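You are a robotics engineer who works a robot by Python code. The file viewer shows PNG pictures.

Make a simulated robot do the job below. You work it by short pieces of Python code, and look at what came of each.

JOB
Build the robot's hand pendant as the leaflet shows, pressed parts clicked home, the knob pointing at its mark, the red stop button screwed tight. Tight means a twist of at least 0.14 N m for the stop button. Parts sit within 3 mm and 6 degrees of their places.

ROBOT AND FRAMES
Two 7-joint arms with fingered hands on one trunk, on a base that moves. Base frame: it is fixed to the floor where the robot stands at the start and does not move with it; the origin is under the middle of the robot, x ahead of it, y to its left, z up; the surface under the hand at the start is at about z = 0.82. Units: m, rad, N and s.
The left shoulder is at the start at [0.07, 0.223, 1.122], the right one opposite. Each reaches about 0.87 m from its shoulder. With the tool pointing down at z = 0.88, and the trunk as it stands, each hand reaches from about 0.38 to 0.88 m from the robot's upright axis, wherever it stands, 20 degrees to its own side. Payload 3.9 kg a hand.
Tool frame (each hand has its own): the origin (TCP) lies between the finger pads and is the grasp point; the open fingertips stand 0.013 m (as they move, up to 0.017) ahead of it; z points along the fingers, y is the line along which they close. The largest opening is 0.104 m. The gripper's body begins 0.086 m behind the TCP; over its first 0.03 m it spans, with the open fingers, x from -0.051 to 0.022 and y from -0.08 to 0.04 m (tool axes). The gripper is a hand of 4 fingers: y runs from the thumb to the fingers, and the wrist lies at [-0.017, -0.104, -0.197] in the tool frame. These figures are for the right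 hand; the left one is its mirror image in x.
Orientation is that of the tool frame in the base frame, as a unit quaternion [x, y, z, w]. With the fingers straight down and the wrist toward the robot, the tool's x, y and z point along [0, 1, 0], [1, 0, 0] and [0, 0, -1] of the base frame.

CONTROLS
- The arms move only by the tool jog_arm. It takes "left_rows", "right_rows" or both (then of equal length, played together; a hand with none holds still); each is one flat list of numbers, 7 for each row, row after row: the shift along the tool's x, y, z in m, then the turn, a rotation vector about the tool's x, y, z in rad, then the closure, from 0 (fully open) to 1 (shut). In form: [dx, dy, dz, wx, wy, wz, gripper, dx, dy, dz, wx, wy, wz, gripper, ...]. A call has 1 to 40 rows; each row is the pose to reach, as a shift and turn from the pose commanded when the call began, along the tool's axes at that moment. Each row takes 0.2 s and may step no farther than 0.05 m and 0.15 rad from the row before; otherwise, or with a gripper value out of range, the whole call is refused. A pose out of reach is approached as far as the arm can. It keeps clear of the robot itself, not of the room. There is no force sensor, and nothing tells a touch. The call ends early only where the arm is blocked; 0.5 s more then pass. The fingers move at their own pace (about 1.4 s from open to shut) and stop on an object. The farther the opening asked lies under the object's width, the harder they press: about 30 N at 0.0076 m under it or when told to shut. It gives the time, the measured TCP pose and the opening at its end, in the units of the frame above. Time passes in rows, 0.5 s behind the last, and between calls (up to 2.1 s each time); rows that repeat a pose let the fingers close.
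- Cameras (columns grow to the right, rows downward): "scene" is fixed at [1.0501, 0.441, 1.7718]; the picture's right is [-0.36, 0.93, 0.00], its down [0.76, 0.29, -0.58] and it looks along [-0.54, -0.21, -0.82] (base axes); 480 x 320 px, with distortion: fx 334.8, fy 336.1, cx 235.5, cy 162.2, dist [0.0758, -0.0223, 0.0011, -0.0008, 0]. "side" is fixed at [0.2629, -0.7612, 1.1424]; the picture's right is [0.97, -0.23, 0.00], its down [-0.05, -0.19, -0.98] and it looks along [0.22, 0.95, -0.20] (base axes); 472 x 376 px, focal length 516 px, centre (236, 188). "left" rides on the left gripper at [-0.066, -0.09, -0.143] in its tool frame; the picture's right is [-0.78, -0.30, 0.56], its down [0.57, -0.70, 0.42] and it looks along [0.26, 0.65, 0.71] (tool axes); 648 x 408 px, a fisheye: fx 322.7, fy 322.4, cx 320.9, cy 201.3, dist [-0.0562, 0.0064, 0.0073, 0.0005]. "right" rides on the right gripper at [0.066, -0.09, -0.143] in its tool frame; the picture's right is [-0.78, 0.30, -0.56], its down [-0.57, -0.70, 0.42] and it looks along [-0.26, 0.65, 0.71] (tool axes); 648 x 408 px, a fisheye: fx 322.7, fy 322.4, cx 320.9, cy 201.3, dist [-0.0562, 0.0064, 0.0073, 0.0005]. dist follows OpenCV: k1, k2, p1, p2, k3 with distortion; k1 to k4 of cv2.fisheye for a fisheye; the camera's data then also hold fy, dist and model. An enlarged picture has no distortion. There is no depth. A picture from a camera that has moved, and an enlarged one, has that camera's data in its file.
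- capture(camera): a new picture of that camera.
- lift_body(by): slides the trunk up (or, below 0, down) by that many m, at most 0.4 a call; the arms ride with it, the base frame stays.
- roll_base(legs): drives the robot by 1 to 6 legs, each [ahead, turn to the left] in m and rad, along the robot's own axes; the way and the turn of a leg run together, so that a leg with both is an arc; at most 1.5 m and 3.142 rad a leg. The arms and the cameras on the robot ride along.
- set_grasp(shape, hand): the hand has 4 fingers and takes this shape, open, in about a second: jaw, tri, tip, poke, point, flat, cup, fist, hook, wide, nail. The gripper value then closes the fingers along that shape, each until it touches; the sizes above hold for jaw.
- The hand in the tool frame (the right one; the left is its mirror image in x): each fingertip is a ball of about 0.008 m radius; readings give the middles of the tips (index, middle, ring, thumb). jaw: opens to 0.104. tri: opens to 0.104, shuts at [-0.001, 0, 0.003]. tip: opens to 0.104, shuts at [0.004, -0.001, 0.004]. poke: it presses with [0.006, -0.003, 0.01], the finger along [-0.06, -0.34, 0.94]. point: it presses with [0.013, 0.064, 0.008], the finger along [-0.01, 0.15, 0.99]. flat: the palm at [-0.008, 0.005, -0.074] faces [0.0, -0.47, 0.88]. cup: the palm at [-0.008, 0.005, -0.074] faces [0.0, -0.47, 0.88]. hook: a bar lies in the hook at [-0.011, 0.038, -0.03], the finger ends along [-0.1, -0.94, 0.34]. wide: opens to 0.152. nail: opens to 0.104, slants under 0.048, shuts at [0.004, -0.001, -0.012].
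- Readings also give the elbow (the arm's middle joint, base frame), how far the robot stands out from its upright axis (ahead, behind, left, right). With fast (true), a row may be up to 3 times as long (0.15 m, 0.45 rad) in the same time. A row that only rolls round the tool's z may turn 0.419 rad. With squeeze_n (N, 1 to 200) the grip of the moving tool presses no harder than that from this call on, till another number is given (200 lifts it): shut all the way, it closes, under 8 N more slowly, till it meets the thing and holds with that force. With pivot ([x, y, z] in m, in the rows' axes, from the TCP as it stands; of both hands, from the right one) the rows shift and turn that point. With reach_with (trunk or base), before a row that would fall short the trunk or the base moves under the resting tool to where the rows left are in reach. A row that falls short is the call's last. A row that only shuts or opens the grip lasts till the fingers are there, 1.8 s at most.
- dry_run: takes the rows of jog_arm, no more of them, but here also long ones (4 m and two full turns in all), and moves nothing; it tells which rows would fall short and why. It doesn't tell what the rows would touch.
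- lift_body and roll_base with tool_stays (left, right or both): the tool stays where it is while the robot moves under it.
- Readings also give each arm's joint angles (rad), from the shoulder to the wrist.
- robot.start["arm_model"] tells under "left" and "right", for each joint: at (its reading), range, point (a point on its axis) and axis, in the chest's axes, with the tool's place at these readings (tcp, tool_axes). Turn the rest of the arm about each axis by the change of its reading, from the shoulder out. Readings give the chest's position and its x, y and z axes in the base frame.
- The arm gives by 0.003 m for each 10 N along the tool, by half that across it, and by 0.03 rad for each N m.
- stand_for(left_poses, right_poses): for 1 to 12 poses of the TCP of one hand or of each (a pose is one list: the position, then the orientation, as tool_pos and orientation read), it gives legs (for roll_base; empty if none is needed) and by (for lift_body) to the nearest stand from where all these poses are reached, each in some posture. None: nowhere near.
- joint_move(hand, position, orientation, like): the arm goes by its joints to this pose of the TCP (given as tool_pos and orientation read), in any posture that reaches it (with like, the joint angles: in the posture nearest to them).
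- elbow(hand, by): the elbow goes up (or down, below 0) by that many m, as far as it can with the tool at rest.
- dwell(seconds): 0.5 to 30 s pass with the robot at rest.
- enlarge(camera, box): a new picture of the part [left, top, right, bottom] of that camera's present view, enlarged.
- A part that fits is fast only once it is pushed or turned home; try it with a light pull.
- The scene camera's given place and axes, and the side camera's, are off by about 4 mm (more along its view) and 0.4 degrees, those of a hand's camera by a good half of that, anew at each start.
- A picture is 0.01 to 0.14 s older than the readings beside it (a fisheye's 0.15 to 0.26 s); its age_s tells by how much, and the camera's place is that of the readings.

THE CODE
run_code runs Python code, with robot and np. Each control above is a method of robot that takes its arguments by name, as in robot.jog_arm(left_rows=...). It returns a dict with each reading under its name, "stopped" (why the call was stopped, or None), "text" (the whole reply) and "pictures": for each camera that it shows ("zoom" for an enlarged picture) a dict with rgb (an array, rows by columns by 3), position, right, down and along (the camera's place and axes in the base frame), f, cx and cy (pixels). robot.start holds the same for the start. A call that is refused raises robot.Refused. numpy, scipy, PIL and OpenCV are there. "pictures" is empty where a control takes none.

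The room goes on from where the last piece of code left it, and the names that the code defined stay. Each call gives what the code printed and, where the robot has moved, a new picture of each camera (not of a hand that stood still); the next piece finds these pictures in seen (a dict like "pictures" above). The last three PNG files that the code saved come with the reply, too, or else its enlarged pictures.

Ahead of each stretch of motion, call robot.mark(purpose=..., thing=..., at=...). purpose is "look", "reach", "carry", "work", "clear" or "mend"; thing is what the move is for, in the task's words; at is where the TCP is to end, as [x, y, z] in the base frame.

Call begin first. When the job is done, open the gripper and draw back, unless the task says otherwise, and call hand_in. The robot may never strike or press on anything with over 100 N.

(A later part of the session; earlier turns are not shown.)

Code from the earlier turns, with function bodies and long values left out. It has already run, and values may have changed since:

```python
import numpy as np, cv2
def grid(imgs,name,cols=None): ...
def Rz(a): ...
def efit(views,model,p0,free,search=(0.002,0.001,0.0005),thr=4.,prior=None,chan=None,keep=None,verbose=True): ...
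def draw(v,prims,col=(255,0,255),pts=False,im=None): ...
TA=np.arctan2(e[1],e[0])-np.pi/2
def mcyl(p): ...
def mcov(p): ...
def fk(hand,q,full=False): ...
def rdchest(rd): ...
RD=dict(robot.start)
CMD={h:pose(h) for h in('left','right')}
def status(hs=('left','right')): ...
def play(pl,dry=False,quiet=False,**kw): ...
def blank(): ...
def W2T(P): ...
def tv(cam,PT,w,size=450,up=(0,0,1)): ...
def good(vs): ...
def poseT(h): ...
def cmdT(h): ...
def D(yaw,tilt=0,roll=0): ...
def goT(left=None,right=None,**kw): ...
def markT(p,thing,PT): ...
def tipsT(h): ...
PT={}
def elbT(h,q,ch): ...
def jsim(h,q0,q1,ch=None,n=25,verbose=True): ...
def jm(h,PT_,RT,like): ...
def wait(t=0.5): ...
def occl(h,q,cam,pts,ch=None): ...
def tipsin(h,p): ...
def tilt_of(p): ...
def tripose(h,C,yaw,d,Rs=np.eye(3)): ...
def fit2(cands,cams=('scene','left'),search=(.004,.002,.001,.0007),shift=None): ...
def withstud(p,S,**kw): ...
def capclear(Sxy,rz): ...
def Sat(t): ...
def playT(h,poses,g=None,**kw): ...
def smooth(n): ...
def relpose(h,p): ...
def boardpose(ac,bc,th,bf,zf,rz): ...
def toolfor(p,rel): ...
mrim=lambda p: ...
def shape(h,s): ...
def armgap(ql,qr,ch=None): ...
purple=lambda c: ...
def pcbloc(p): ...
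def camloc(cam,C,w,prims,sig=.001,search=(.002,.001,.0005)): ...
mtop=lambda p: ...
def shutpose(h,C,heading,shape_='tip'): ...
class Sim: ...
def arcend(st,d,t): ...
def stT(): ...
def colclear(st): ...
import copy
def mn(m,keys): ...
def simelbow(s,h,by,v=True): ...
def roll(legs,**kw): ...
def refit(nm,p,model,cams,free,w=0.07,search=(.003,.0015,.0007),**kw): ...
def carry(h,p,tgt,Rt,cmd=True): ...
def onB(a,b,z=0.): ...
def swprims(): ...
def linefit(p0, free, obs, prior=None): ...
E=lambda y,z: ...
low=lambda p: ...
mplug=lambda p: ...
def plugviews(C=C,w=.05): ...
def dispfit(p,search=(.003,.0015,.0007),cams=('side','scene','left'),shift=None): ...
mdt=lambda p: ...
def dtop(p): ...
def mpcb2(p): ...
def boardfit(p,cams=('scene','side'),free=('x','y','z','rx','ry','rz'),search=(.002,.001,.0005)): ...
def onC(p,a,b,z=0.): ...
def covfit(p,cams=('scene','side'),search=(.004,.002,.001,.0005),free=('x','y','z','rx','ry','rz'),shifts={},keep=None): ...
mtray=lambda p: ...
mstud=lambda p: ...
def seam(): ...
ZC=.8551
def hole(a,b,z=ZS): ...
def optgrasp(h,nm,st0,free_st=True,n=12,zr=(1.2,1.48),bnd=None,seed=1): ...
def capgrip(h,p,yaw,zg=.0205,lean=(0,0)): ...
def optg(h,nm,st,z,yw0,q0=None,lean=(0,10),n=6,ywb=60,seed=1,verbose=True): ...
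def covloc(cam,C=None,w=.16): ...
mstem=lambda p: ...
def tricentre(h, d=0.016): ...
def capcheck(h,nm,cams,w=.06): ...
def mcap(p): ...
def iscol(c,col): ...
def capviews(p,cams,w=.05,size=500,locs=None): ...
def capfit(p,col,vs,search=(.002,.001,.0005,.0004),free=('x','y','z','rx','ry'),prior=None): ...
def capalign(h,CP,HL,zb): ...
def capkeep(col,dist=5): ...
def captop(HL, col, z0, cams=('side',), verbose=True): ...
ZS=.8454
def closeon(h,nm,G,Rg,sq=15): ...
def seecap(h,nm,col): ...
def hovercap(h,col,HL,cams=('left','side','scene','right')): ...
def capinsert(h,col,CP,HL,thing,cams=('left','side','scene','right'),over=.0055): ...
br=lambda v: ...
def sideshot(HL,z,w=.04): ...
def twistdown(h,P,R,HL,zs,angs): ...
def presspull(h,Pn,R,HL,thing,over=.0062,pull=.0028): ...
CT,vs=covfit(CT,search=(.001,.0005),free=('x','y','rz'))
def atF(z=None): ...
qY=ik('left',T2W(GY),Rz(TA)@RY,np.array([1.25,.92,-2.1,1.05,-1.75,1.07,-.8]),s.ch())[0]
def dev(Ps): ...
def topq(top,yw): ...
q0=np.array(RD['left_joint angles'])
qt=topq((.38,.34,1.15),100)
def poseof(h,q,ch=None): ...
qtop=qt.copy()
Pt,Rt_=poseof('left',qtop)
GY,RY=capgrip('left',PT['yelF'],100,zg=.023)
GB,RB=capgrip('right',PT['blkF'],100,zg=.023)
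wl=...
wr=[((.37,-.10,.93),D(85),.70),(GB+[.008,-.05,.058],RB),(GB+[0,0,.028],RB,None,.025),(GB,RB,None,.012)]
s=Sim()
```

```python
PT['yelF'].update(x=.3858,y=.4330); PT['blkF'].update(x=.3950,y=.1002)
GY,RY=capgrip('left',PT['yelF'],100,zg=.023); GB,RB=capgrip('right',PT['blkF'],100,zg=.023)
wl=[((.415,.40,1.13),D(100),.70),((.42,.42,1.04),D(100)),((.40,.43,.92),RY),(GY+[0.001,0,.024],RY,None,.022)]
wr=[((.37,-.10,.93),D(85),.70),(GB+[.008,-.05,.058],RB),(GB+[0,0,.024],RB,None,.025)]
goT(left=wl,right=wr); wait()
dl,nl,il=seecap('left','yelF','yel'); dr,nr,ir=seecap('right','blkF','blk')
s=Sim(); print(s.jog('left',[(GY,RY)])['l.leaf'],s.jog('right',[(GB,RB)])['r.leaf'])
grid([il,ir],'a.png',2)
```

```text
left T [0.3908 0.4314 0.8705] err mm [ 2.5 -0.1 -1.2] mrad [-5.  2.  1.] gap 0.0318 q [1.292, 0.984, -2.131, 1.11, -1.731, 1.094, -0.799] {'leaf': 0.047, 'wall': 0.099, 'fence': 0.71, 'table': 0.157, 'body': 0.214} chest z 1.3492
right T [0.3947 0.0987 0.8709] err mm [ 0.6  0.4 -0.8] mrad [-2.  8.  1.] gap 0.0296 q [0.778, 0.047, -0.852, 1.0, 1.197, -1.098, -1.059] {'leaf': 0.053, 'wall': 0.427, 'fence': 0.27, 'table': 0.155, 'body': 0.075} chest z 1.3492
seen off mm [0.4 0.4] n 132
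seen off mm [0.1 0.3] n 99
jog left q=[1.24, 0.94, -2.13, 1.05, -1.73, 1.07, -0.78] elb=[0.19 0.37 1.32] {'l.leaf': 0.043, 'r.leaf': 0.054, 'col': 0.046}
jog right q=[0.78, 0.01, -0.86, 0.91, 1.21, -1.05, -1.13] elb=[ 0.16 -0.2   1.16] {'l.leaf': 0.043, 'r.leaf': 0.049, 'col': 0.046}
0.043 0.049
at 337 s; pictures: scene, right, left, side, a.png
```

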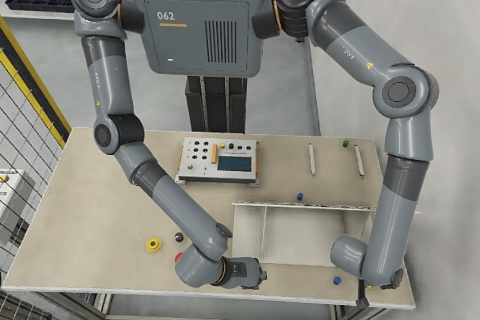

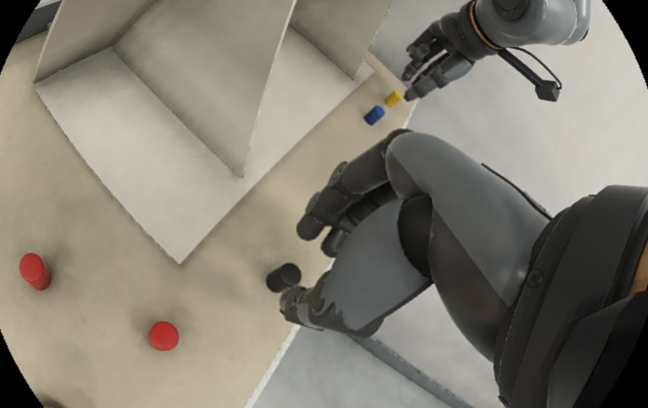

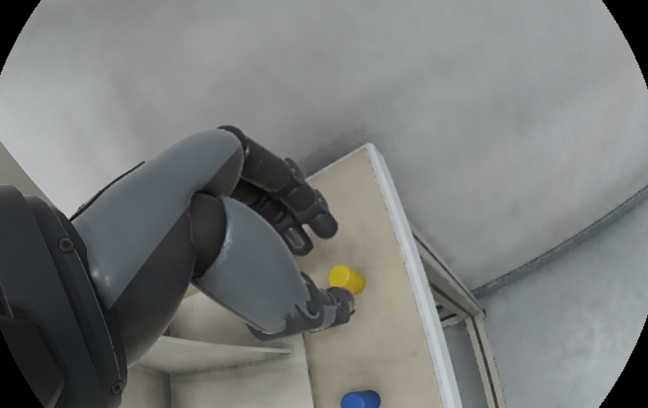

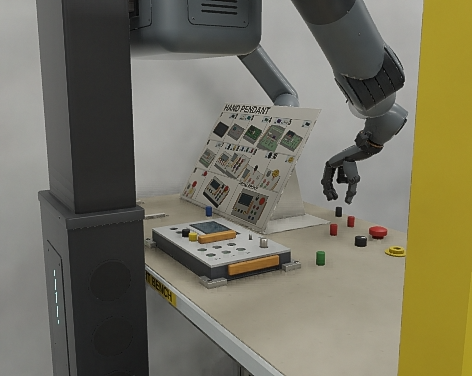

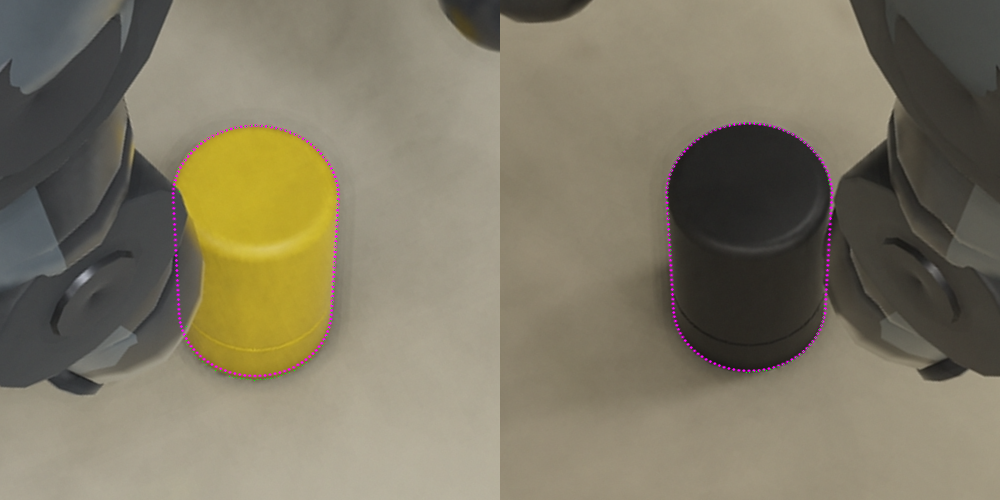

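```python
ZG=.023
def close2(jobs,sq=15):
    pl={}
    for h,nm,G in jobs:
        P,R=CMD[h]; Pm,Rm=poseT(h); p=PT[nm]
        off=tricentre(h)-np.array([p['x'],p['y'],p['z']+ZG]); off=(off+(Pm-G))/2; print(h,'off mm',np.round(off*1e3,1))
        if np.abs(off).max()>.004: raise Exception('too far off')
        pl[h]=([(P-.8*Rz(TA)@off,R)],[.76])
    play(pl,quiet=True)
    play({h:([CMD[h]],[1.]) for h,_,_ in jobs},quiet=True,squeeze_n=sq)
    for h,nm,G in jobs: print(h,RD[h+'_finger_gap'],tipsin(h,PT[nm])[[0,1,3]].tolist())
goT(left=[(GY+[-.0012,0,.0005],RY,None,.012)],right=[(GB+[-.0003,0,.0004],RB,None,.012)])
close2([('left','yelF',GY),('right','blkF',GB)])
markT('carry','yellow cap and black cap',capgrip('right',hole(-.044,.07,ZS),45,zg=ZG)[0])
Pl,Rl=cmdT('left'); Pr,Rr=cmdT('right')
goT(left=[(Pl+[0,0,.006],Rl,None,.005),(Pl+[0.002,0,.035],Rl,None,.015)],right=[(Pr+[0,0,.006],Rr,None,.005),(Pr+[0.002,0,.035],Rr,None,.015)]); wait()
grid([tv(h,tricentre(h)-[0,0,.008],.06,450)['rgb'] for h in('left','right')]+[tv('side',tricentre('right')-[0,0,.008],.06,450)['rgb']],'a.png',3)
```

```text
left T [0.3888 0.4295 0.8485] err mm [ 2.7 -2.   0.3] mrad [-5.  2. -1.] gap 0.0318 q [1.236, 0.934, -2.121, 1.04, -1.728, 1.066, -0.799] {'leaf': 0.042, 'wall': 0.099, 'fence': 0.71, 'table': 0.134, 'body': 0.21} chest z 1.3492
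right T [0.3935 0.0984 0.8464] err mm [-0.3  0.1 -1.7] mrad [-0.  8. -3.] gap 0.0296 q [0.791, 0.003, -0.853, 0.883, 1.218, -1.056, -1.134] {'leaf': 0.049, 'wall': 0.427, 'fence': 0.27, 'table': 0.132, 'body': 0.07} chest z 1.3492
left off mm [ 1.8 -1.7  0.7]
right off mm [-0.9 -0.  -1.3]
left 0.0052 [[6.2, 9.5, 21.4], [-11.8, 8.1, 23.0], [3.1, -15.3, 23.7]]
right 0.0065 [[-9.8, 5.9, 23.3], [9.1, 8.1, 22.9], [3.6, -17.0, 23.4]]
left T [0.388  0.4327 0.8817] err mm [ 1.4 -0.2 -0.9] mrad [-5.  2. -1.] gap 0.0033 q [1.314, 1.019, -2.129, 1.154, -1.742, 1.108, -0.794] {'leaf': 0.042, 'wall': 0.097, 'fence': 0.71, 'table': 0.168, 'body': 0.217} chest z 1.3492
right T [0.3987 0.0972 0.8839] err mm [ 2.2 -1.1 -0.2] mrad [-2.  8. -3.] gap 0.0063 q [0.782, 0.061, -0.84, 1.037, 1.19, -1.122, -1.035] {'leaf': 0.058, 'wall': 0.428, 'fence': 0.27, 'table': 0.168, 'body': 0.078} chest z 1.3492
at 342 s; pictures: scene, right, left, side, a.png
```

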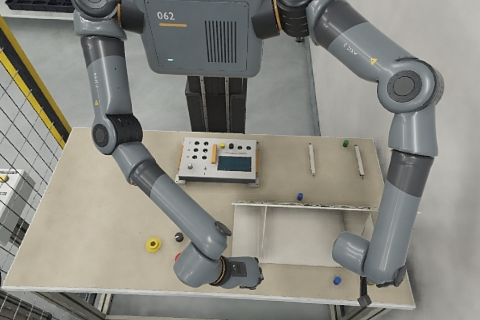

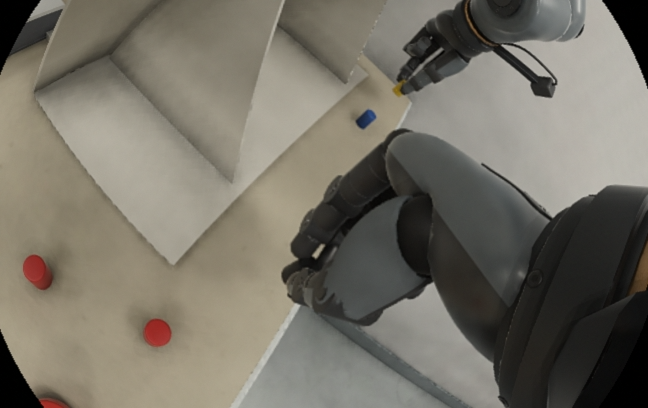

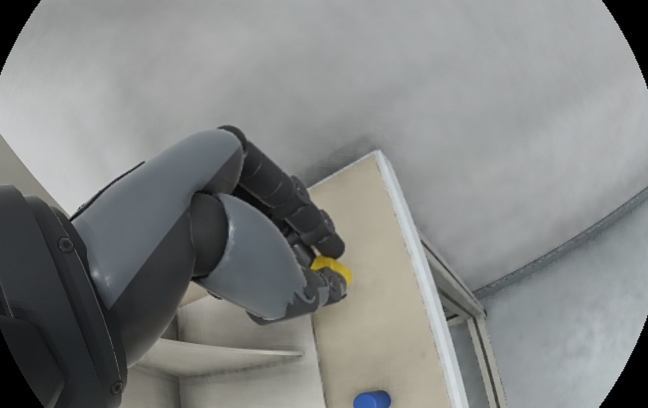

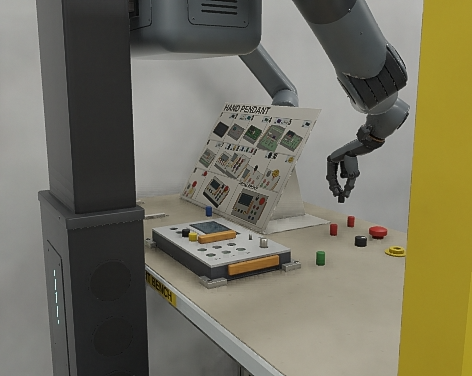

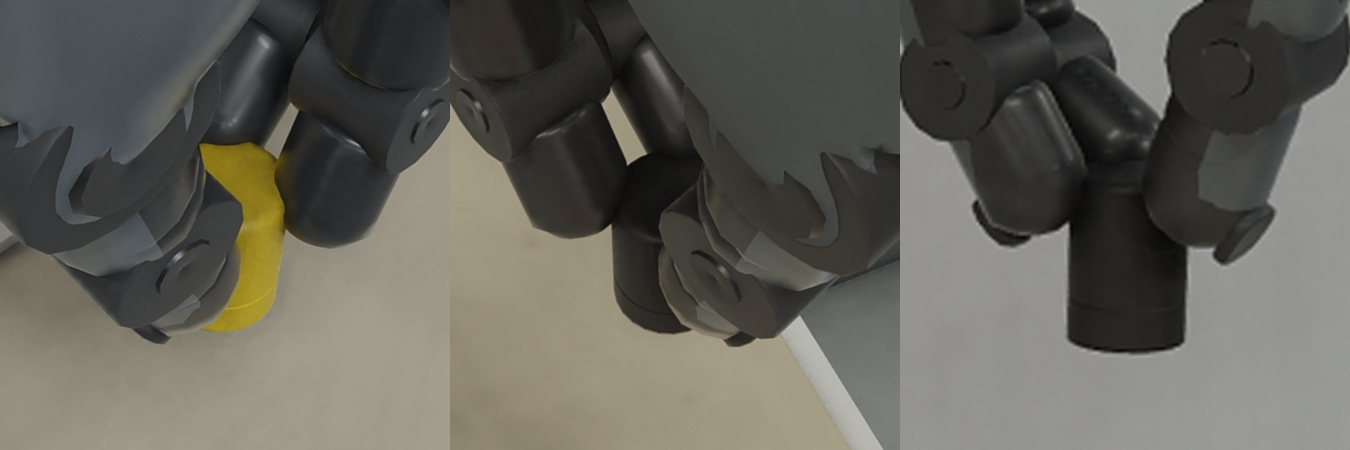

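```python
wl=[((.40,.43,.93),RY),((.42,.42,1.05),D(100)),((.41,.39,1.155),D(100)),((.385,.34,1.16),D(100))]
for trv,yw0 in(((.30,-.22,.93),70),((.33,-.15,.93),70)):
  wr=[((.40,.06,.915),RB),((.37,-.08,.93),D(85)),(trv,D(yw0))]
  s0=Sim(); m0=s0.jog('left',wl,v=False); m1=s0.jog('right',wr,v=False); print(m0['l.leaf'],m1['r.leaf'],m1['r.fence'],m1['r.lim'])
  for back in((-.256,0),(-.256,.15),(-.256,.3)):
    s=copy.deepcopy(s0); m=s.roll(*back,v=False); G2=capgrip('right',hole(-.044,.07,ZS),48,zg=ZG)
    m2=s.jog('right',[(G2[0]+[0.01,-.03,.05],G2[1]),(G2[0]+[0,0,.02],G2[1]),G2],v=False)
    print('  ',back,np.round(s.st,3),m['r.fence'],m['l.wall'],m['l.leaf'],{k:m2[k] for k in('r.fence','r.body','r.lim','arms')},s.q['right'].round(2),'occ',occl('right',s.q['right'],'side',np.array([[-.044,.07,.865]])))
blank()
```

```text
0.049 0.072 0.049 0.42
   (-0.256, 0) [-0.385 -0.019 -0.009] 0.049 0.104 0.069 {'r.fence': 0.086, 'r.body': 0.026, 'r.lim': 0.3, 'arms': 0.271} [-0.15  0.18 -1.02  1.88 -0.13 -0.99  0.16] occ [0.072]
   (-0.256, 0.15) [-0.385 -0.038  0.141] 0.05 0.09 0.068 {'r.fence': 0.058, 'r.body': 0.023, 'r.lim': 0.29, 'arms': 0.284} [-0.22  0.19 -0.96  1.92 -0.21 -0.98  0.24] occ [0.06]
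   (-0.256, 0.3) [-0.382 -0.057  0.291] 0.051 0.08 0.069 {'r.fence': 0.061, 'r.body': 0.019, 'r.lim': 0.27, 'arms': 0.295} [-0.3   0.19 -0.89  1.95 -0.29 -0.97  0.32] occ [0.05]
0.049 0.072 0.083 0.5
   (-0.256, 0) [-0.385 -0.019 -0.009] 0.083 0.104 0.069 {'r.fence': 0.1, 'r.body': 0.027, 'r.lim': 0.37, 'arms': 0.272} [-0.13  0.2  -1.03  1.89 -0.12 -0.99  0.19] occ [0.076]
   (-0.256, 0.15) [-0.385 -0.038  0.141] 0.085 0.09 0.068 {'r.fence': 0.096, 'r.body': 0.024, 'r.lim': 0.35, 'arms': 0.285} [-0.2   0.21 -0.97  1.92 -0.21 -0.99  0.27] occ [0.064]
   (-0.256, 0.3) [-0.382 -0.057  0.291] 0.087 0.08 0.069 {'r.fence': 0.105, 'r.body': 0.02, 'r.lim': 0.33, 'arms': 0.297} [-0.28  0.21 -0.91  1.95 -0.29 -0.98  0.35] occ [0.053]
at 342 s; pictures: a.png
```

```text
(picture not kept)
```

```python
wr=[((.40,.06,.915),RB),((.37,-.08,.93),D(85)),((.31,-.18,.94),D(65))]
goT(left=wl,right=wr,squeeze_n=11)
s=Sim(); m=s.roll(-.256,0); print(m,RD['left_finger_gap'],RD['right_finger_gap'])
if min(m['l.leaf'],m['r.fence'],m['r.leaf'],m['l.wall'])>.045: roll([[-0.256,0.0]]); wait()
CT,vs=covfit(CT,search=(.001,.0005),free=('x','y','rz'))
HL=hole(-.044,.07,ZS); Gp,Rp=capgrip('right',HL,48,zg=ZG); hov=Gp+[0,0,ZC-ZS+.006]
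wr=[(hov+[0.008,-.03,.03],Rp),(hov+[0,0,.014],Rp,None,.02),(hov,Rp,None,.01)]
s=Sim(); print(s.jog('right',[w[:2] for w in wr])); goT(right=wr,dry=True)
grid([tv(h,tricentre(h)-[0,0,.008],.06,450)['rgb'] for h in('left','right')],'a.png',2)
```

```text
left T [0.3885 0.341  1.1588] err mm [ 3.5  1.  -1.2] mrad [ 4.  4. -3.] gap 0.0029 q [1.899, 1.347, -2.051, 1.656, -1.651, 1.644, -0.84] {'leaf': 0.1, 'wall': 0.108, 'fence': 0.708, 'table': 0.448, 'body': 0.215} chest z 1.3541
right T [ 0.3124 -0.1807  0.94  ] err mm [ 2.4 -0.7 -0. ] mrad [2. 6. 1.] gap 0.0044 q [0.016, 0.759, -0.449, 2.103, 0.99, -1.121, -0.513] {'leaf': 0.191, 'wall': 0.707, 'fence': 0.067, 'table': 0.21, 'body': 0.179} chest z 1.3541
roll [-0.385 -0.019 -0.009] L[0.13 0.34 1.16] R[ 0.06 -0.18  0.94] {'l.leaf': 0.069, 'r.fence': 0.067}
{'l.leaf': 0.069, 'l.wall': 0.106, 'l.fence': 0.708, 'l.table': 0.448, 'l.body': 0.215, 'l.lim': 0.36, 'r.leaf': 0.182, 'r.wall': 0.706, 'r.fence': 0.067, 'r.table': 0.21, 'r.body': 0.179, 'r.lim': 0.41, 'arms': 0.329, 'col': 0.072} 0.0029 0.0044
stand [-0.387 -0.021 -0.01 ] col 0.304
{'x': -0.0004, 'y': 0.0001, 'rz': -0.0024} ['scene n=936 med=0.16', 'scene n=944 med=0.14', 'side n=938 med=0.16', 'side n=1041 med=0.15']
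jog right q=[-0.13, 0.19, -1.03, 1.91, -0.12, -1.03, 0.17] elb=[-0.35 -0.27  1.07] {'r.body': 0.031}
{'l.leaf': 0.165, 'l.wall': 0.108, 'l.fence': 0.712, 'l.table': 0.448, 'l.body': 0.215, 'l.lim': 0.36, 'r.leaf': 0.161, 'r.wall': 0.462, 'r.fence': 0.095, 'r.table': 0.172, 'r.body': 0.031, 'r.lim': 0.33, 'arms': 0.271, 'col': 0.304, 'err': 9}
11 rows: every row is in reach
right fingertips at the last pose, as now bent (base frame): [[0.376, 0.221, 0.881], [0.394, 0.213, 0.881], [0.405, 0.191, 0.949], [0.374, 0.196, 0.882]]
at 348 s; pictures: scene, right, left, side, a.png
```

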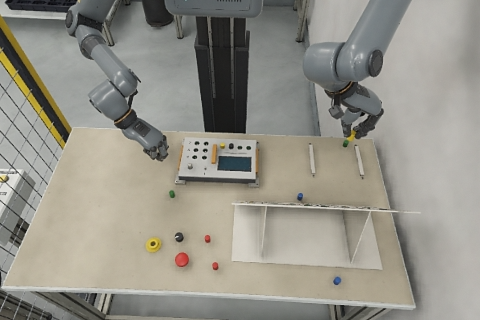

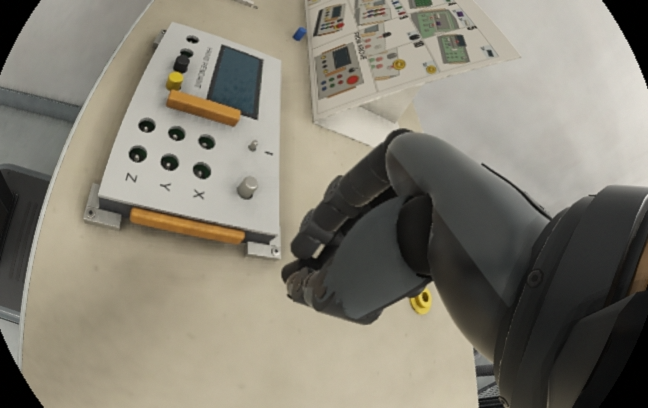

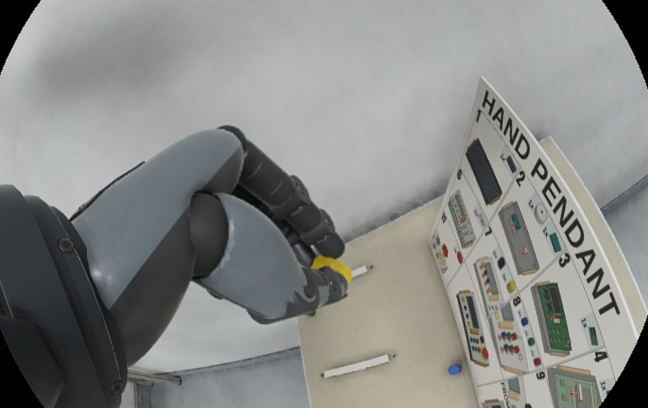

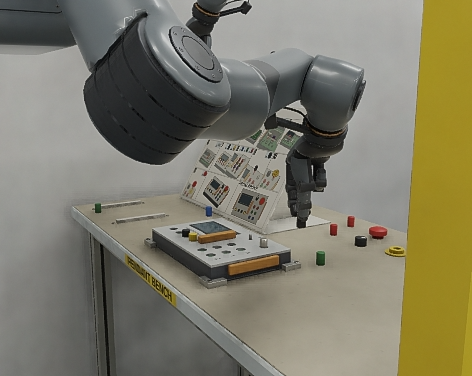

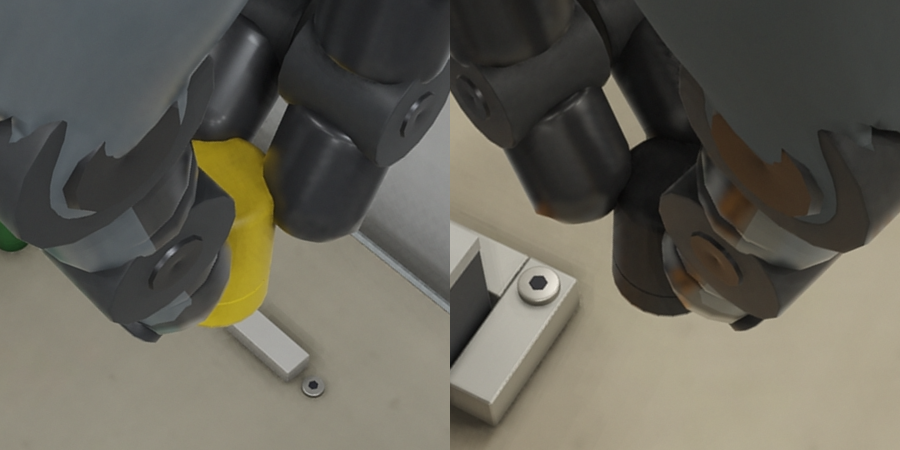

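```python
def boardunder(verbose=True):
    # board pose from stud, shaft (scene + side) and the clicked caps
    obs=[]
    for c,r_,h,z0,b in(((.046,-.090),.007,.030,.015,.002),((.050,-.040),.003,.0235,.015,.0012)):
        X=onC(CT,*c); v2=[tv(k,X+[0,0,.006],.04,350) for k in('scene','side')]
        q=efit(v2,mstud,dict(x=X[0],y=X[1],z=.8411,r=r_,h=h,z0=z0,b=b),['x','y'],search=(.0012,.0005),verbose=False)
        if min(len(v['_y']) for v in v2)>25: obs.append((c,(q['x']-X[0],q['y']-X[1])))
    for c,col in PLACED:
        X=onC(CT,*c); v2=[tv(k,X+[0,0,.006],.04,400) for k in('scene','side')]
        try: q=efit(v2,mcap,dict(x=X[0],y=X[1],z=ZS,rx=0,ry=0),['x','y'],search=(.0012,.0005),keep=capkeep(col),thr=2.5,verbose=False)
        except Exception: continue
        if min(len(v['_y']) for v in v2)>25: obs.append((c,(q['x']-X[0],q['y']-X[1])))
    A=np.vstack([[[1,0,-c[1]],[0,1,c[0]]] for c,d in obs]); y=np.concatenate([d for c,d in obs]); x=np.linalg.lstsq(A,y,rcond=None)[0]
    if verbose: print('board vs cover mm',np.round(x[:2]*1e3,2),'mrad %.1f'%(x[2]*1e3),[(np.round(np.array(d)*1e3,1).tolist()) for c,d in obs])
    return x
def aim(a,b,bu):
    H=hole(a,b,ZS); d=np.array([bu[0]-b*bu[2],bu[1]+a*bu[2]]); print('stem off hole mm',np.round(d*1e3,2)); H['x']+=.5*d[0]; H['y']+=.5*d[1]; return H
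PLACED=[((-.044,.010),'yel'),((-.044,.040),'blk')]
bu=boardunder(); HL=aim(-.044,.07,bu)
Gp,Rp=capgrip('right',HL,48,zg=ZG); hov=Gp+[0,0,ZC-ZS+.0045]
wr=[(hov+[0.008,-.03,.03],Rp),(hov+[0,0,.014],Rp,None,.02),(hov,Rp,None,.008)]
markT('carry','black cap',Gp)
goT(right=wr); wait()
CP=hovercap('right','blk',HL,cams=('right','side','scene'))
```

```text
board vs cover mm [-0.59  0.41] mrad 2.3 [[-0.4, 0.6], [-0.5, 0.4], [-0.6, 0.3], [-0.7, 0.3]]
stem off hole mm [-0.75  0.3 ]
right T [-0.0462  0.0704  0.8854] err mm [ 0.4  0.5 -0.7] mrad [-0.  2.  1.] gap 0.0046 q [-0.093, 0.223, -1.052, 1.911, -0.105, -1.025, 0.225] {'leaf': 0.159, 'wall': 0.463, 'fence': 0.242, 'table': 0.168, 'body': 0.051} chest z 1.3533
{'x': -0.0011, 'y': 0.0011, 'z': 0.0009} ['right n=782 med=0.08']
shift [ 1.13 -1.07 -0.94] tool [-1.56 -0.06  0.93]
{'x': -0.0423, 'y': 0.0699, 'z': 0.8575, 'rx': 0.0035, 'ry': -0.0402} ['right n=18 med=0.05', 'side n=45 med=0.06', 'scene n=19 med=0.05']
to hole mm [ 2.3 -0.5  2.4] TCP over bottom 27.8
at 351 s; pictures: scene, right, side, a.png
```

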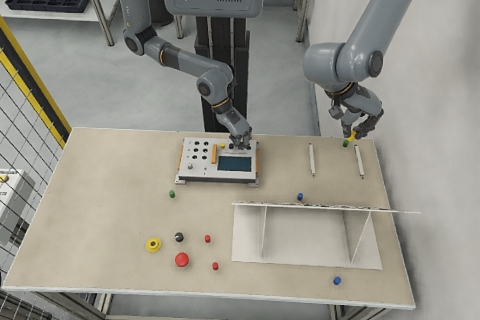

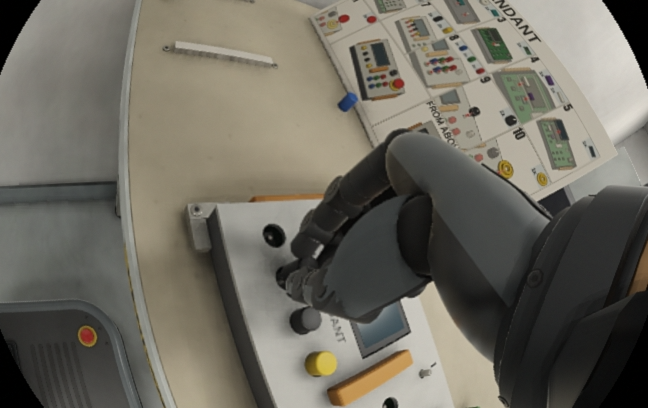

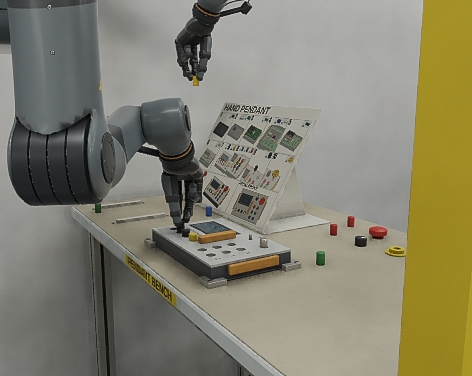

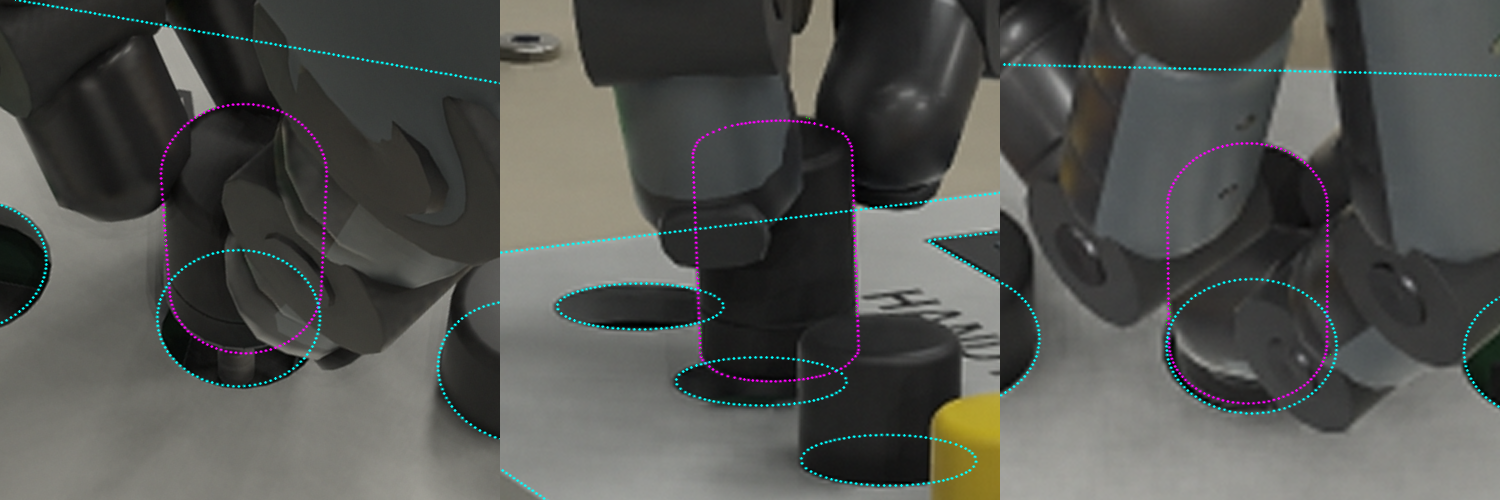

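```python
import inspect
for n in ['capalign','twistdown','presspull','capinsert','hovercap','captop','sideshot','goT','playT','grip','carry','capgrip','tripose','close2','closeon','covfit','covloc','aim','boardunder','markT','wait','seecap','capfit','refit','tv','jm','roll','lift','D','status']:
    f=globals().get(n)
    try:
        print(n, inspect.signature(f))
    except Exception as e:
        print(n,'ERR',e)
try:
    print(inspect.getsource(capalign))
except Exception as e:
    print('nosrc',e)
status()
print(CP,HL,PLACED)
blank()
```

```text
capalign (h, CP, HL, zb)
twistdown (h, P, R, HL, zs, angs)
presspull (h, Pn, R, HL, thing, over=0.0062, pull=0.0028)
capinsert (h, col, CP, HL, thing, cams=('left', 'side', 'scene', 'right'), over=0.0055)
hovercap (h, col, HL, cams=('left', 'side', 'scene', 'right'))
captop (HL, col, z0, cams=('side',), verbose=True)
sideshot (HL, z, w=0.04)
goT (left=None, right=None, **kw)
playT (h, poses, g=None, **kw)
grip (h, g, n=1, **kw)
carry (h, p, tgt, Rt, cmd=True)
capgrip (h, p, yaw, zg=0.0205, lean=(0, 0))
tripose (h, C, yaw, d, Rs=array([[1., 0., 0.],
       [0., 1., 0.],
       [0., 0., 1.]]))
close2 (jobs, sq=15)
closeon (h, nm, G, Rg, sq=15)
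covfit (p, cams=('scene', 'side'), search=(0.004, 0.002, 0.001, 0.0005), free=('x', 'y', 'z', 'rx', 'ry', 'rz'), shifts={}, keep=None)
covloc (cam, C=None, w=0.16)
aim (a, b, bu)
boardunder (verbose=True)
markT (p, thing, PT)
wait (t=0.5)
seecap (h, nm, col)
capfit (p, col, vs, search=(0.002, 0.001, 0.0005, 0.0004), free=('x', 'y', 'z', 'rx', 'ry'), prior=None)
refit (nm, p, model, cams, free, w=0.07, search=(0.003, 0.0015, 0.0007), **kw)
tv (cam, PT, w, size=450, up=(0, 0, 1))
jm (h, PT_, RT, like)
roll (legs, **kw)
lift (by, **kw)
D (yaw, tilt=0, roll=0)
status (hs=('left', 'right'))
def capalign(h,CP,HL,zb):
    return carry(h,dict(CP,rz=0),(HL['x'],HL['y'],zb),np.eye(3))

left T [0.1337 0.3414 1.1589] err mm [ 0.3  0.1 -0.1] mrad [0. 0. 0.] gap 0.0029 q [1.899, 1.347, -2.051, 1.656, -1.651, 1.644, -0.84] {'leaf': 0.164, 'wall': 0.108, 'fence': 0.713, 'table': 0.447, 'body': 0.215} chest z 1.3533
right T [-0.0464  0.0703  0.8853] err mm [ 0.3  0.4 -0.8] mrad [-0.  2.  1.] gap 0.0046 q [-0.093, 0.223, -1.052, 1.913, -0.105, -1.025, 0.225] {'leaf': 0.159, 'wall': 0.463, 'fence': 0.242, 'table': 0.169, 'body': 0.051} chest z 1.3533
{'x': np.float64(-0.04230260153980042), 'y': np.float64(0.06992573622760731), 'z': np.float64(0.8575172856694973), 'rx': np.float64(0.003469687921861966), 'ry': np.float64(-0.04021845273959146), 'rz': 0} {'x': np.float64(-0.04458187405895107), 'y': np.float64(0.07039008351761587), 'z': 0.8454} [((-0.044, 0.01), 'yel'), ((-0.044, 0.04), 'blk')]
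at 351 s; pictures: a.png
```

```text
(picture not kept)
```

```python
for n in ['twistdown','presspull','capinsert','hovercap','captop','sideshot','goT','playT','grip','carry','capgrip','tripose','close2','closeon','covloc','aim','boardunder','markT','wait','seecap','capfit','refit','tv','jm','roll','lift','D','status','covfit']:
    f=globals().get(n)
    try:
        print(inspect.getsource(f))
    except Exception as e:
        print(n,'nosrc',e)
blank()
```

```text
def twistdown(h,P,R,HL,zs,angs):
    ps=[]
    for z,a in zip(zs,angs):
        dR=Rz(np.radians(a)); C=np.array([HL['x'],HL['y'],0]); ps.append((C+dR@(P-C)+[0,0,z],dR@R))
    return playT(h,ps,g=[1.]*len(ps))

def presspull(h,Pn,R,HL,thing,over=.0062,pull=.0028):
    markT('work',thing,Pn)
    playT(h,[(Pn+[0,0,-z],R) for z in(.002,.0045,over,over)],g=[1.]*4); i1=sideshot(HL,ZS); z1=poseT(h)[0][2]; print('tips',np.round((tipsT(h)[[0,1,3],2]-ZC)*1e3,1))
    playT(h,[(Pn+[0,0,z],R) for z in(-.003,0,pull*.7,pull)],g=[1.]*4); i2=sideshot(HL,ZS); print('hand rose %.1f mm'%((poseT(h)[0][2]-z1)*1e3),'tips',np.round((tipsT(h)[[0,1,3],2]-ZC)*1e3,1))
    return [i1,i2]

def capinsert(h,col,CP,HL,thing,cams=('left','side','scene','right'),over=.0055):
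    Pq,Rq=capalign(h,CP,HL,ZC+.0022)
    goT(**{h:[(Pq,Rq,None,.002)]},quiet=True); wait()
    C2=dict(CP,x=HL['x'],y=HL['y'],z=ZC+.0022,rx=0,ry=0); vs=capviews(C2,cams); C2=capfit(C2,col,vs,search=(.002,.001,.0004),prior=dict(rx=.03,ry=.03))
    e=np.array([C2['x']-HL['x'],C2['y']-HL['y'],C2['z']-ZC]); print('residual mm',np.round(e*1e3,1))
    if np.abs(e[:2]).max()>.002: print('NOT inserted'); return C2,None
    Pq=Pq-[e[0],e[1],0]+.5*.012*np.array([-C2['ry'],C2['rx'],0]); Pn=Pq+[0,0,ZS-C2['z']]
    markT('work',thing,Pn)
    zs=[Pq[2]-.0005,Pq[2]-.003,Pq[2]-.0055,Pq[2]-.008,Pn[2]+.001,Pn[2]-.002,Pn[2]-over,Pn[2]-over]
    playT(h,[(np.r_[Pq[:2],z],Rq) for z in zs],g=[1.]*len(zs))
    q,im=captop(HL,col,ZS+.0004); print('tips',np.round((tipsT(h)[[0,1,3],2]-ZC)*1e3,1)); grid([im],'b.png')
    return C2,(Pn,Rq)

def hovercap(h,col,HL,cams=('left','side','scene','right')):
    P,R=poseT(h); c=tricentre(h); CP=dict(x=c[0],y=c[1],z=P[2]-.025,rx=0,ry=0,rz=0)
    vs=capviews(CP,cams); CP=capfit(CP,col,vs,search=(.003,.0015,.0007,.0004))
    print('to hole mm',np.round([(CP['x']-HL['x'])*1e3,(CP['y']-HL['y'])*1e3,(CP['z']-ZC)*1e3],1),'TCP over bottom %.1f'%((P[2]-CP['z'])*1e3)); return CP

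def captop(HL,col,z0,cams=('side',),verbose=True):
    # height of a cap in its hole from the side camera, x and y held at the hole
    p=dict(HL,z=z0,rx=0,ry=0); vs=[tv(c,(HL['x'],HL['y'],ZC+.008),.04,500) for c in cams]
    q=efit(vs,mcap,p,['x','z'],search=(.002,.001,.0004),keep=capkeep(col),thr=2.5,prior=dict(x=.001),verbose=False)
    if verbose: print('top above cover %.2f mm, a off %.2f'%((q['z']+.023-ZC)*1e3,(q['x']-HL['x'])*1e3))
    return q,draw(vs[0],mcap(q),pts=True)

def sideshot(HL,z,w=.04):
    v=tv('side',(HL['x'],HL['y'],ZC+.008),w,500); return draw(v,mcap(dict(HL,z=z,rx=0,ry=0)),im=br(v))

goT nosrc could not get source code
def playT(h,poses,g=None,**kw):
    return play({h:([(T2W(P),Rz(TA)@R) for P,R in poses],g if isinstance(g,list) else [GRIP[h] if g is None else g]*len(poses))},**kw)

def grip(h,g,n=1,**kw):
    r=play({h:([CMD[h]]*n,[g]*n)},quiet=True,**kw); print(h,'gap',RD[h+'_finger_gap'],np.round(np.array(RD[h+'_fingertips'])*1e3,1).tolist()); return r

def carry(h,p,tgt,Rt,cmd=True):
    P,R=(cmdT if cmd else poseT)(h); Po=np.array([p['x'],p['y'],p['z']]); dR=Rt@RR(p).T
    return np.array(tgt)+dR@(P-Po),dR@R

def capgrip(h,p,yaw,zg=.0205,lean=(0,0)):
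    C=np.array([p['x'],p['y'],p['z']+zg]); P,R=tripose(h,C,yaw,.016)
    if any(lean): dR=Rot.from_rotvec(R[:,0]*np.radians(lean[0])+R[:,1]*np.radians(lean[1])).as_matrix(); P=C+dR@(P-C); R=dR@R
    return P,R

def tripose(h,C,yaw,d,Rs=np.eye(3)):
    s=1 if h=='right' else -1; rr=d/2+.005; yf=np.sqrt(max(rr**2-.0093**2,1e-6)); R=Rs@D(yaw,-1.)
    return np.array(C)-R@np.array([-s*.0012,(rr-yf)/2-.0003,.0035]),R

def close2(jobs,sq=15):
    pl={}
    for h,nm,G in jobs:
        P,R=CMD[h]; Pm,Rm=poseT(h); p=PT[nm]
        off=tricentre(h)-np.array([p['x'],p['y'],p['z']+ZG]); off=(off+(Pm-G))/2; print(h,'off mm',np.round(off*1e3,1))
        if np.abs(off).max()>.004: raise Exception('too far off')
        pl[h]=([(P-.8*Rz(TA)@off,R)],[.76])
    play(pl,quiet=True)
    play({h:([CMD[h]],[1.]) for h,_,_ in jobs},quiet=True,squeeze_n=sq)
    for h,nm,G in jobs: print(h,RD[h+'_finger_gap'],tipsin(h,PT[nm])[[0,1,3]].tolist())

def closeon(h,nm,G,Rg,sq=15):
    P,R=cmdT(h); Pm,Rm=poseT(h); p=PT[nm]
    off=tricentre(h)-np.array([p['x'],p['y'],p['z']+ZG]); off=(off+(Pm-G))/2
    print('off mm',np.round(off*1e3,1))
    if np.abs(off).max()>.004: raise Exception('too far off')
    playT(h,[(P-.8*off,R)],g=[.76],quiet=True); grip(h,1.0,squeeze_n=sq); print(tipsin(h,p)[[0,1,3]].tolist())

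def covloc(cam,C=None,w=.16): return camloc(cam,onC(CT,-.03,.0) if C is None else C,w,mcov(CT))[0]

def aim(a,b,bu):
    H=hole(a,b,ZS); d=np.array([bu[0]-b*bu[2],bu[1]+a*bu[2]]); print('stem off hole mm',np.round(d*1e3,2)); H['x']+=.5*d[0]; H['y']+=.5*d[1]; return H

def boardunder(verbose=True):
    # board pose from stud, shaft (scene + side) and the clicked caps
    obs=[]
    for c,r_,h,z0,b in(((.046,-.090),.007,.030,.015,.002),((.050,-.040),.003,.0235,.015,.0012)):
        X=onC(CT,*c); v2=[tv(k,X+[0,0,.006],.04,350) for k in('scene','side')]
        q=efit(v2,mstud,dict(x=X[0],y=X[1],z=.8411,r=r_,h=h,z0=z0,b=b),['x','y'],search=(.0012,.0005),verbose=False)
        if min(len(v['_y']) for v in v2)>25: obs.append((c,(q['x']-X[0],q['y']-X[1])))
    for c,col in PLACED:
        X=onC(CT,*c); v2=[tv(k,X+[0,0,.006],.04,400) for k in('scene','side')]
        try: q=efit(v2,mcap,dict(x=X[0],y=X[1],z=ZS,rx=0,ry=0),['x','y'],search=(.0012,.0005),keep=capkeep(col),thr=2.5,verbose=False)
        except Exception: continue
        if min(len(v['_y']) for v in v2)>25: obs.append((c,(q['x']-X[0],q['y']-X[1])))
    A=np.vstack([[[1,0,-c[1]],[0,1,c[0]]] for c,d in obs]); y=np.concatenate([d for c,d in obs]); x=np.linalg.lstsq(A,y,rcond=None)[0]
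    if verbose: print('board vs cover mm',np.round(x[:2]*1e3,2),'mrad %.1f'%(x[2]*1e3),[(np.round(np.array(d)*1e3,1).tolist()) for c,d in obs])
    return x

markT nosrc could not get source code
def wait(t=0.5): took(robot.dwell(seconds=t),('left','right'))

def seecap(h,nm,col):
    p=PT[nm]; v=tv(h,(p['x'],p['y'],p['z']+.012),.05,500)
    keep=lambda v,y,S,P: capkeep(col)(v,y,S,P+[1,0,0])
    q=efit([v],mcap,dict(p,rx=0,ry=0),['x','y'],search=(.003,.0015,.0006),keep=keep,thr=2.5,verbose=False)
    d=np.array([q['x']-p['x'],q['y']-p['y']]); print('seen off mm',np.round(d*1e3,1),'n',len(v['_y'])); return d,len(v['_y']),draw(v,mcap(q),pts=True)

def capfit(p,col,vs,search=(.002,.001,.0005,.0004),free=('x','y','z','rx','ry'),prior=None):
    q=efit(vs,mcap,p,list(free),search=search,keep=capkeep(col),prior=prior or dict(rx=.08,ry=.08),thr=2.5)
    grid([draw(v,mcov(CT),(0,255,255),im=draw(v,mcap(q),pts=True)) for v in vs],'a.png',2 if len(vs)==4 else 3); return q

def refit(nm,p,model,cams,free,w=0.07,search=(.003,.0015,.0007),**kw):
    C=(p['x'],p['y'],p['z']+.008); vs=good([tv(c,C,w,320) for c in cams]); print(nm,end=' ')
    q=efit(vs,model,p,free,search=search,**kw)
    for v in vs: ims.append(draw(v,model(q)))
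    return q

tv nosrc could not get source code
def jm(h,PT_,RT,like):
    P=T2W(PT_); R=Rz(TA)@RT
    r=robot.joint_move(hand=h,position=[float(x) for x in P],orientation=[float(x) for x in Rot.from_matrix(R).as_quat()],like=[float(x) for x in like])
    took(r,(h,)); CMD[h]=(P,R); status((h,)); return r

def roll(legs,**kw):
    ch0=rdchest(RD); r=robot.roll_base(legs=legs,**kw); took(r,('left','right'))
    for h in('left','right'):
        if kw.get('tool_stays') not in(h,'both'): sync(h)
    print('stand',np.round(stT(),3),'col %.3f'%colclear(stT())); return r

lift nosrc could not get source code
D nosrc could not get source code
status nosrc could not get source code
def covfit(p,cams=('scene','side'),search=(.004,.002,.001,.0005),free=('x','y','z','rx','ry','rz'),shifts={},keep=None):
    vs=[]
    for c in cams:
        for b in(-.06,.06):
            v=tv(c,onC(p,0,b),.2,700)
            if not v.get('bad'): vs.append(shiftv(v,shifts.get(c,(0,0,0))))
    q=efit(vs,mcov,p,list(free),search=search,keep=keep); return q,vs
at 351 s; pictures: a.png
```

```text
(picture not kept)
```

```python
markT('carry','black cap',np.array([HL['x'],HL['y'],0.873]))
Pq,Rq=capalign('right',CP,HL,ZC+.0020)
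print(Pq,cmdT('right')[0])
goT(right=[(Pq,Rq,None,.002)],quiet=True); wait()
C2=dict(CP,x=HL['x'],y=HL['y'],z=ZC+.002,rx=0,ry=0); vs=capviews(C2,('side','scene','right')); C2=capfit(C2,'blk',vs,search=(.002,.001,.0004),prior=dict(rx=.03,ry=.03))
e=np.array([C2['x']-HL['x'],C2['y']-HL['y'],C2['z']-ZC]); print('residual mm',np.round(e*1e3,1),C2); status(('right',))
```

```text
[-0.0478  0.0705  0.8858] [-0.0466  0.0699  0.8861]
{'x': -0.0006, 'y': 0.0007, 'z': 0.0004} ['right n=771 med=0.07']
shift [ 0.58 -0.67 -0.42] tool [-0.89 -0.1   0.39]
{'x': -0.0454, 'y': 0.0706, 'z': 0.8569, 'rx': 0.0002, 'ry': 0.0041} ['side n=41 med=0.04', 'scene n=9 med=0.04', 'right n=18 med=0.07']
residual mm [-0.8  0.3  1.8] {'x': np.float64(-0.045364829512666884), 'y': np.float64(0.07064893224704648), 'z': np.float64(0.8569073164100937), 'rx': np.float64(0.00018684579034641564), 'ry': np.float64(0.004086937604929784), 'rz': 0}
right T [-0.0485  0.0714  0.8857] err mm [-0.8  1.  -0.1] mrad [-1.  3. -1.] gap 0.0046 q [-0.08, 0.213, -1.045, 1.911, -0.061, -1.059, 0.22] {'leaf': 0.159, 'wall': 0.461, 'fence': 0.243, 'table': 0.173, 'body': 0.05} chest z 1.3533
at 352 s; pictures: scene, side, a.png
```

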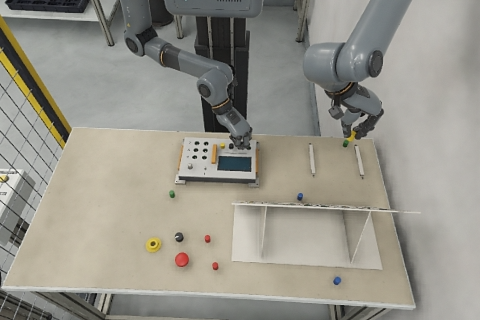

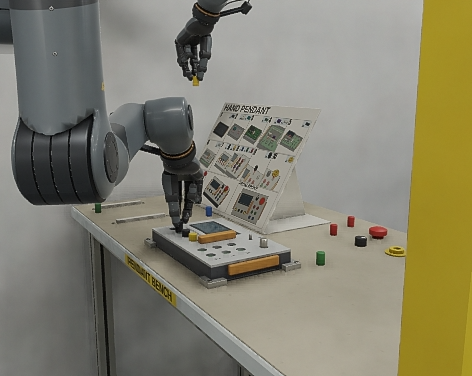

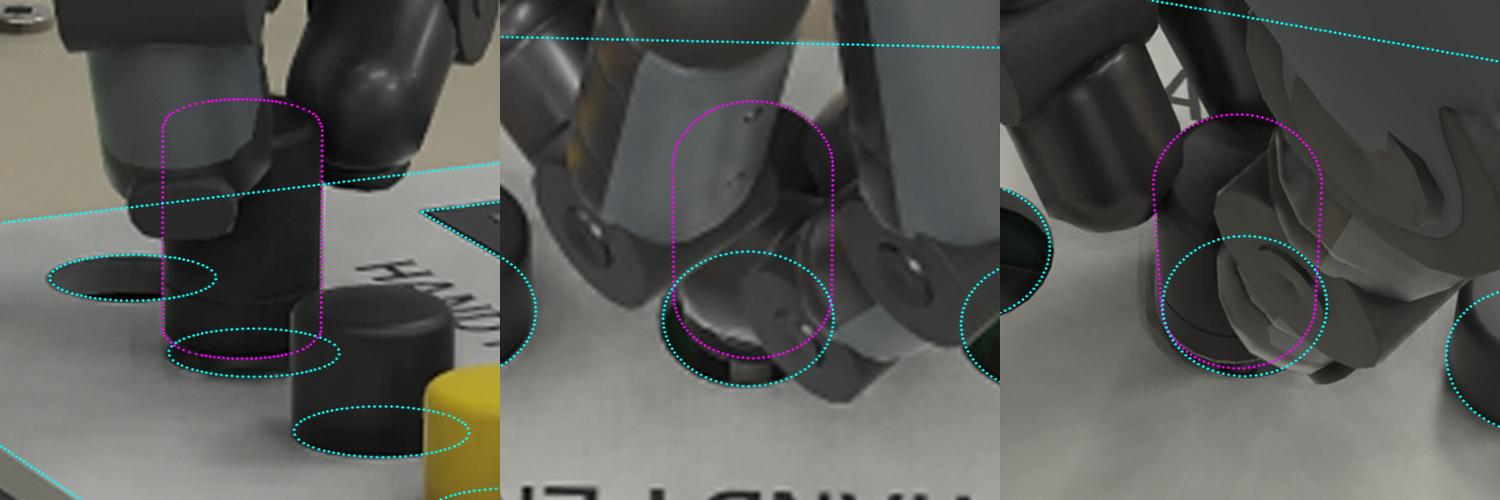

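```python
Pq2=Pq+[.0004,-.0002,0]; Pn=Pq2+[0,0,ZS-C2['z']]; print(Pn)
markT('work','black cap',Pn)
twistdown('right',Pq2,Rq,HL,[-.002,-.0045,-.007,-.009,-.0105,-.0115],[0,3,7,2,-5,0])
status(('right',)); print('tips',np.round((tipsT('right')[[0,1,3],2]-ZC)*1e3,1))
grid([sideshot(HL,ZS)],'a.png')
```

```text
[-0.0474  0.0703  0.8743]
right T [-0.0454  0.07    0.8791] err mm [ 1.9 -0.3  4.8] mrad [ 5. -2. -5.] gap 0.0046 q [-0.058, 0.23, -1.058, 1.892, -0.058, -1.037, 0.253] {'leaf': 0.155, 'wall': 0.462, 'fence': 0.235, 'table': 0.165, 'body': 0.054} chest z 1.353
right T [-0.0454  0.07    0.8791] err mm [ 1.9 -0.3  4.8] mrad [ 5. -2. -5.] gap 0.0046 q [-0.058, 0.23, -1.058, 1.892, -0.058, -1.037, 0.253] {'leaf': 0.155, 'wall': 0.462, 'fence': 0.235, 'table': 0.165, 'body': 0.054} chest z 1.353
tips [21.  19.5 20.9]
at 354 s; pictures: scene, right, side, a.png
```

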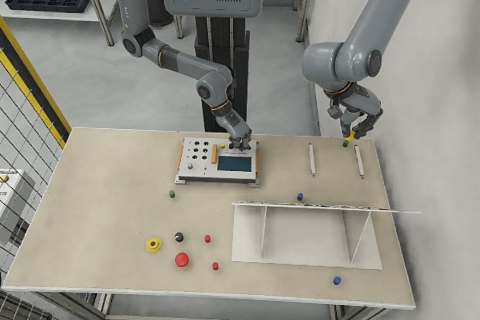

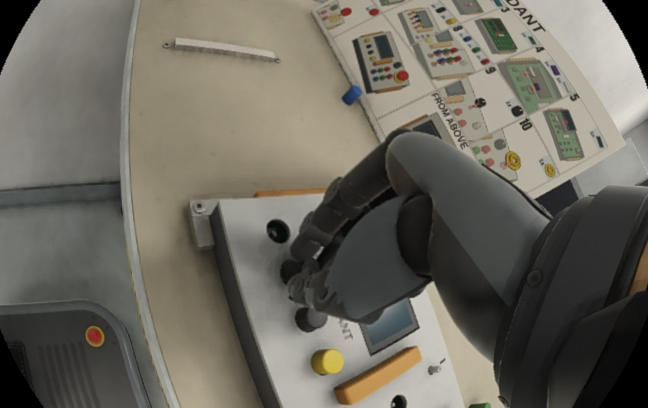

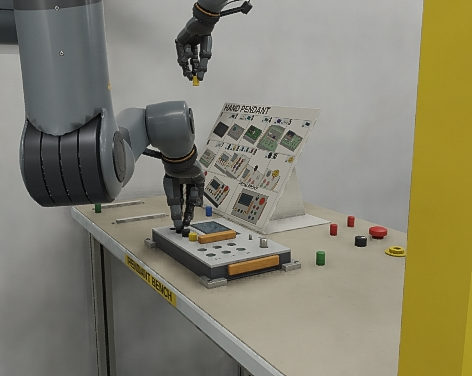

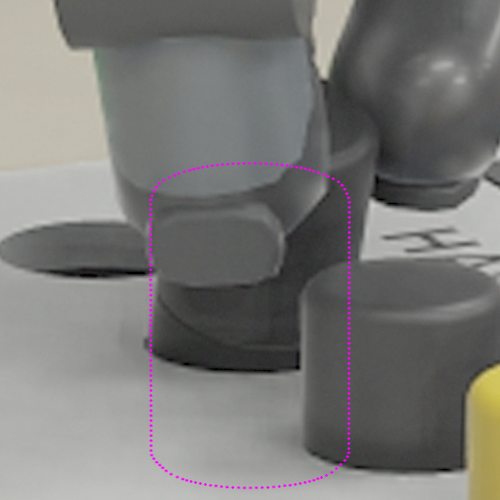

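```python
C3=dict(C2,z=0.8525,ry=0.15)
vs=capviews(C3,('side','scene','right','left'))
grid([draw(v,mcov(CT),(0,255,255),im=br(v)) for v in vs],'b.png',2)
C3=capfit(C3,'blk',vs,search=(.002,.001,.0005),prior=dict(rx=.1,ry=.2))
print(tricentre('right'),np.round(tipsT('right'),4))
```

```text
{'x': -0.0018, 'y': -0.0003, 'z': -0.0001} ['right n=759 med=0.19']
shift [1.81 0.28 0.14] tool [-1.15  1.42 -0.19]
{'x': -0.0447, 'y': 0.0712, 'z': 0.8534, 'rx': 0.0023, 'ry': 0.1524} ['side n=24 med=0.03', 'scene n=10 med=0.14', 'right n=2 med=0.35']
[-0.0449  0.0681  0.8757] [[-0.0462  0.0802  0.8761]
 [-0.0316  0.0695  0.8746]
 [-0.0242  0.0455  0.9426]
 [-0.0534  0.0584  0.876 ]]
at 354 s; pictures: b.png, a.png
```

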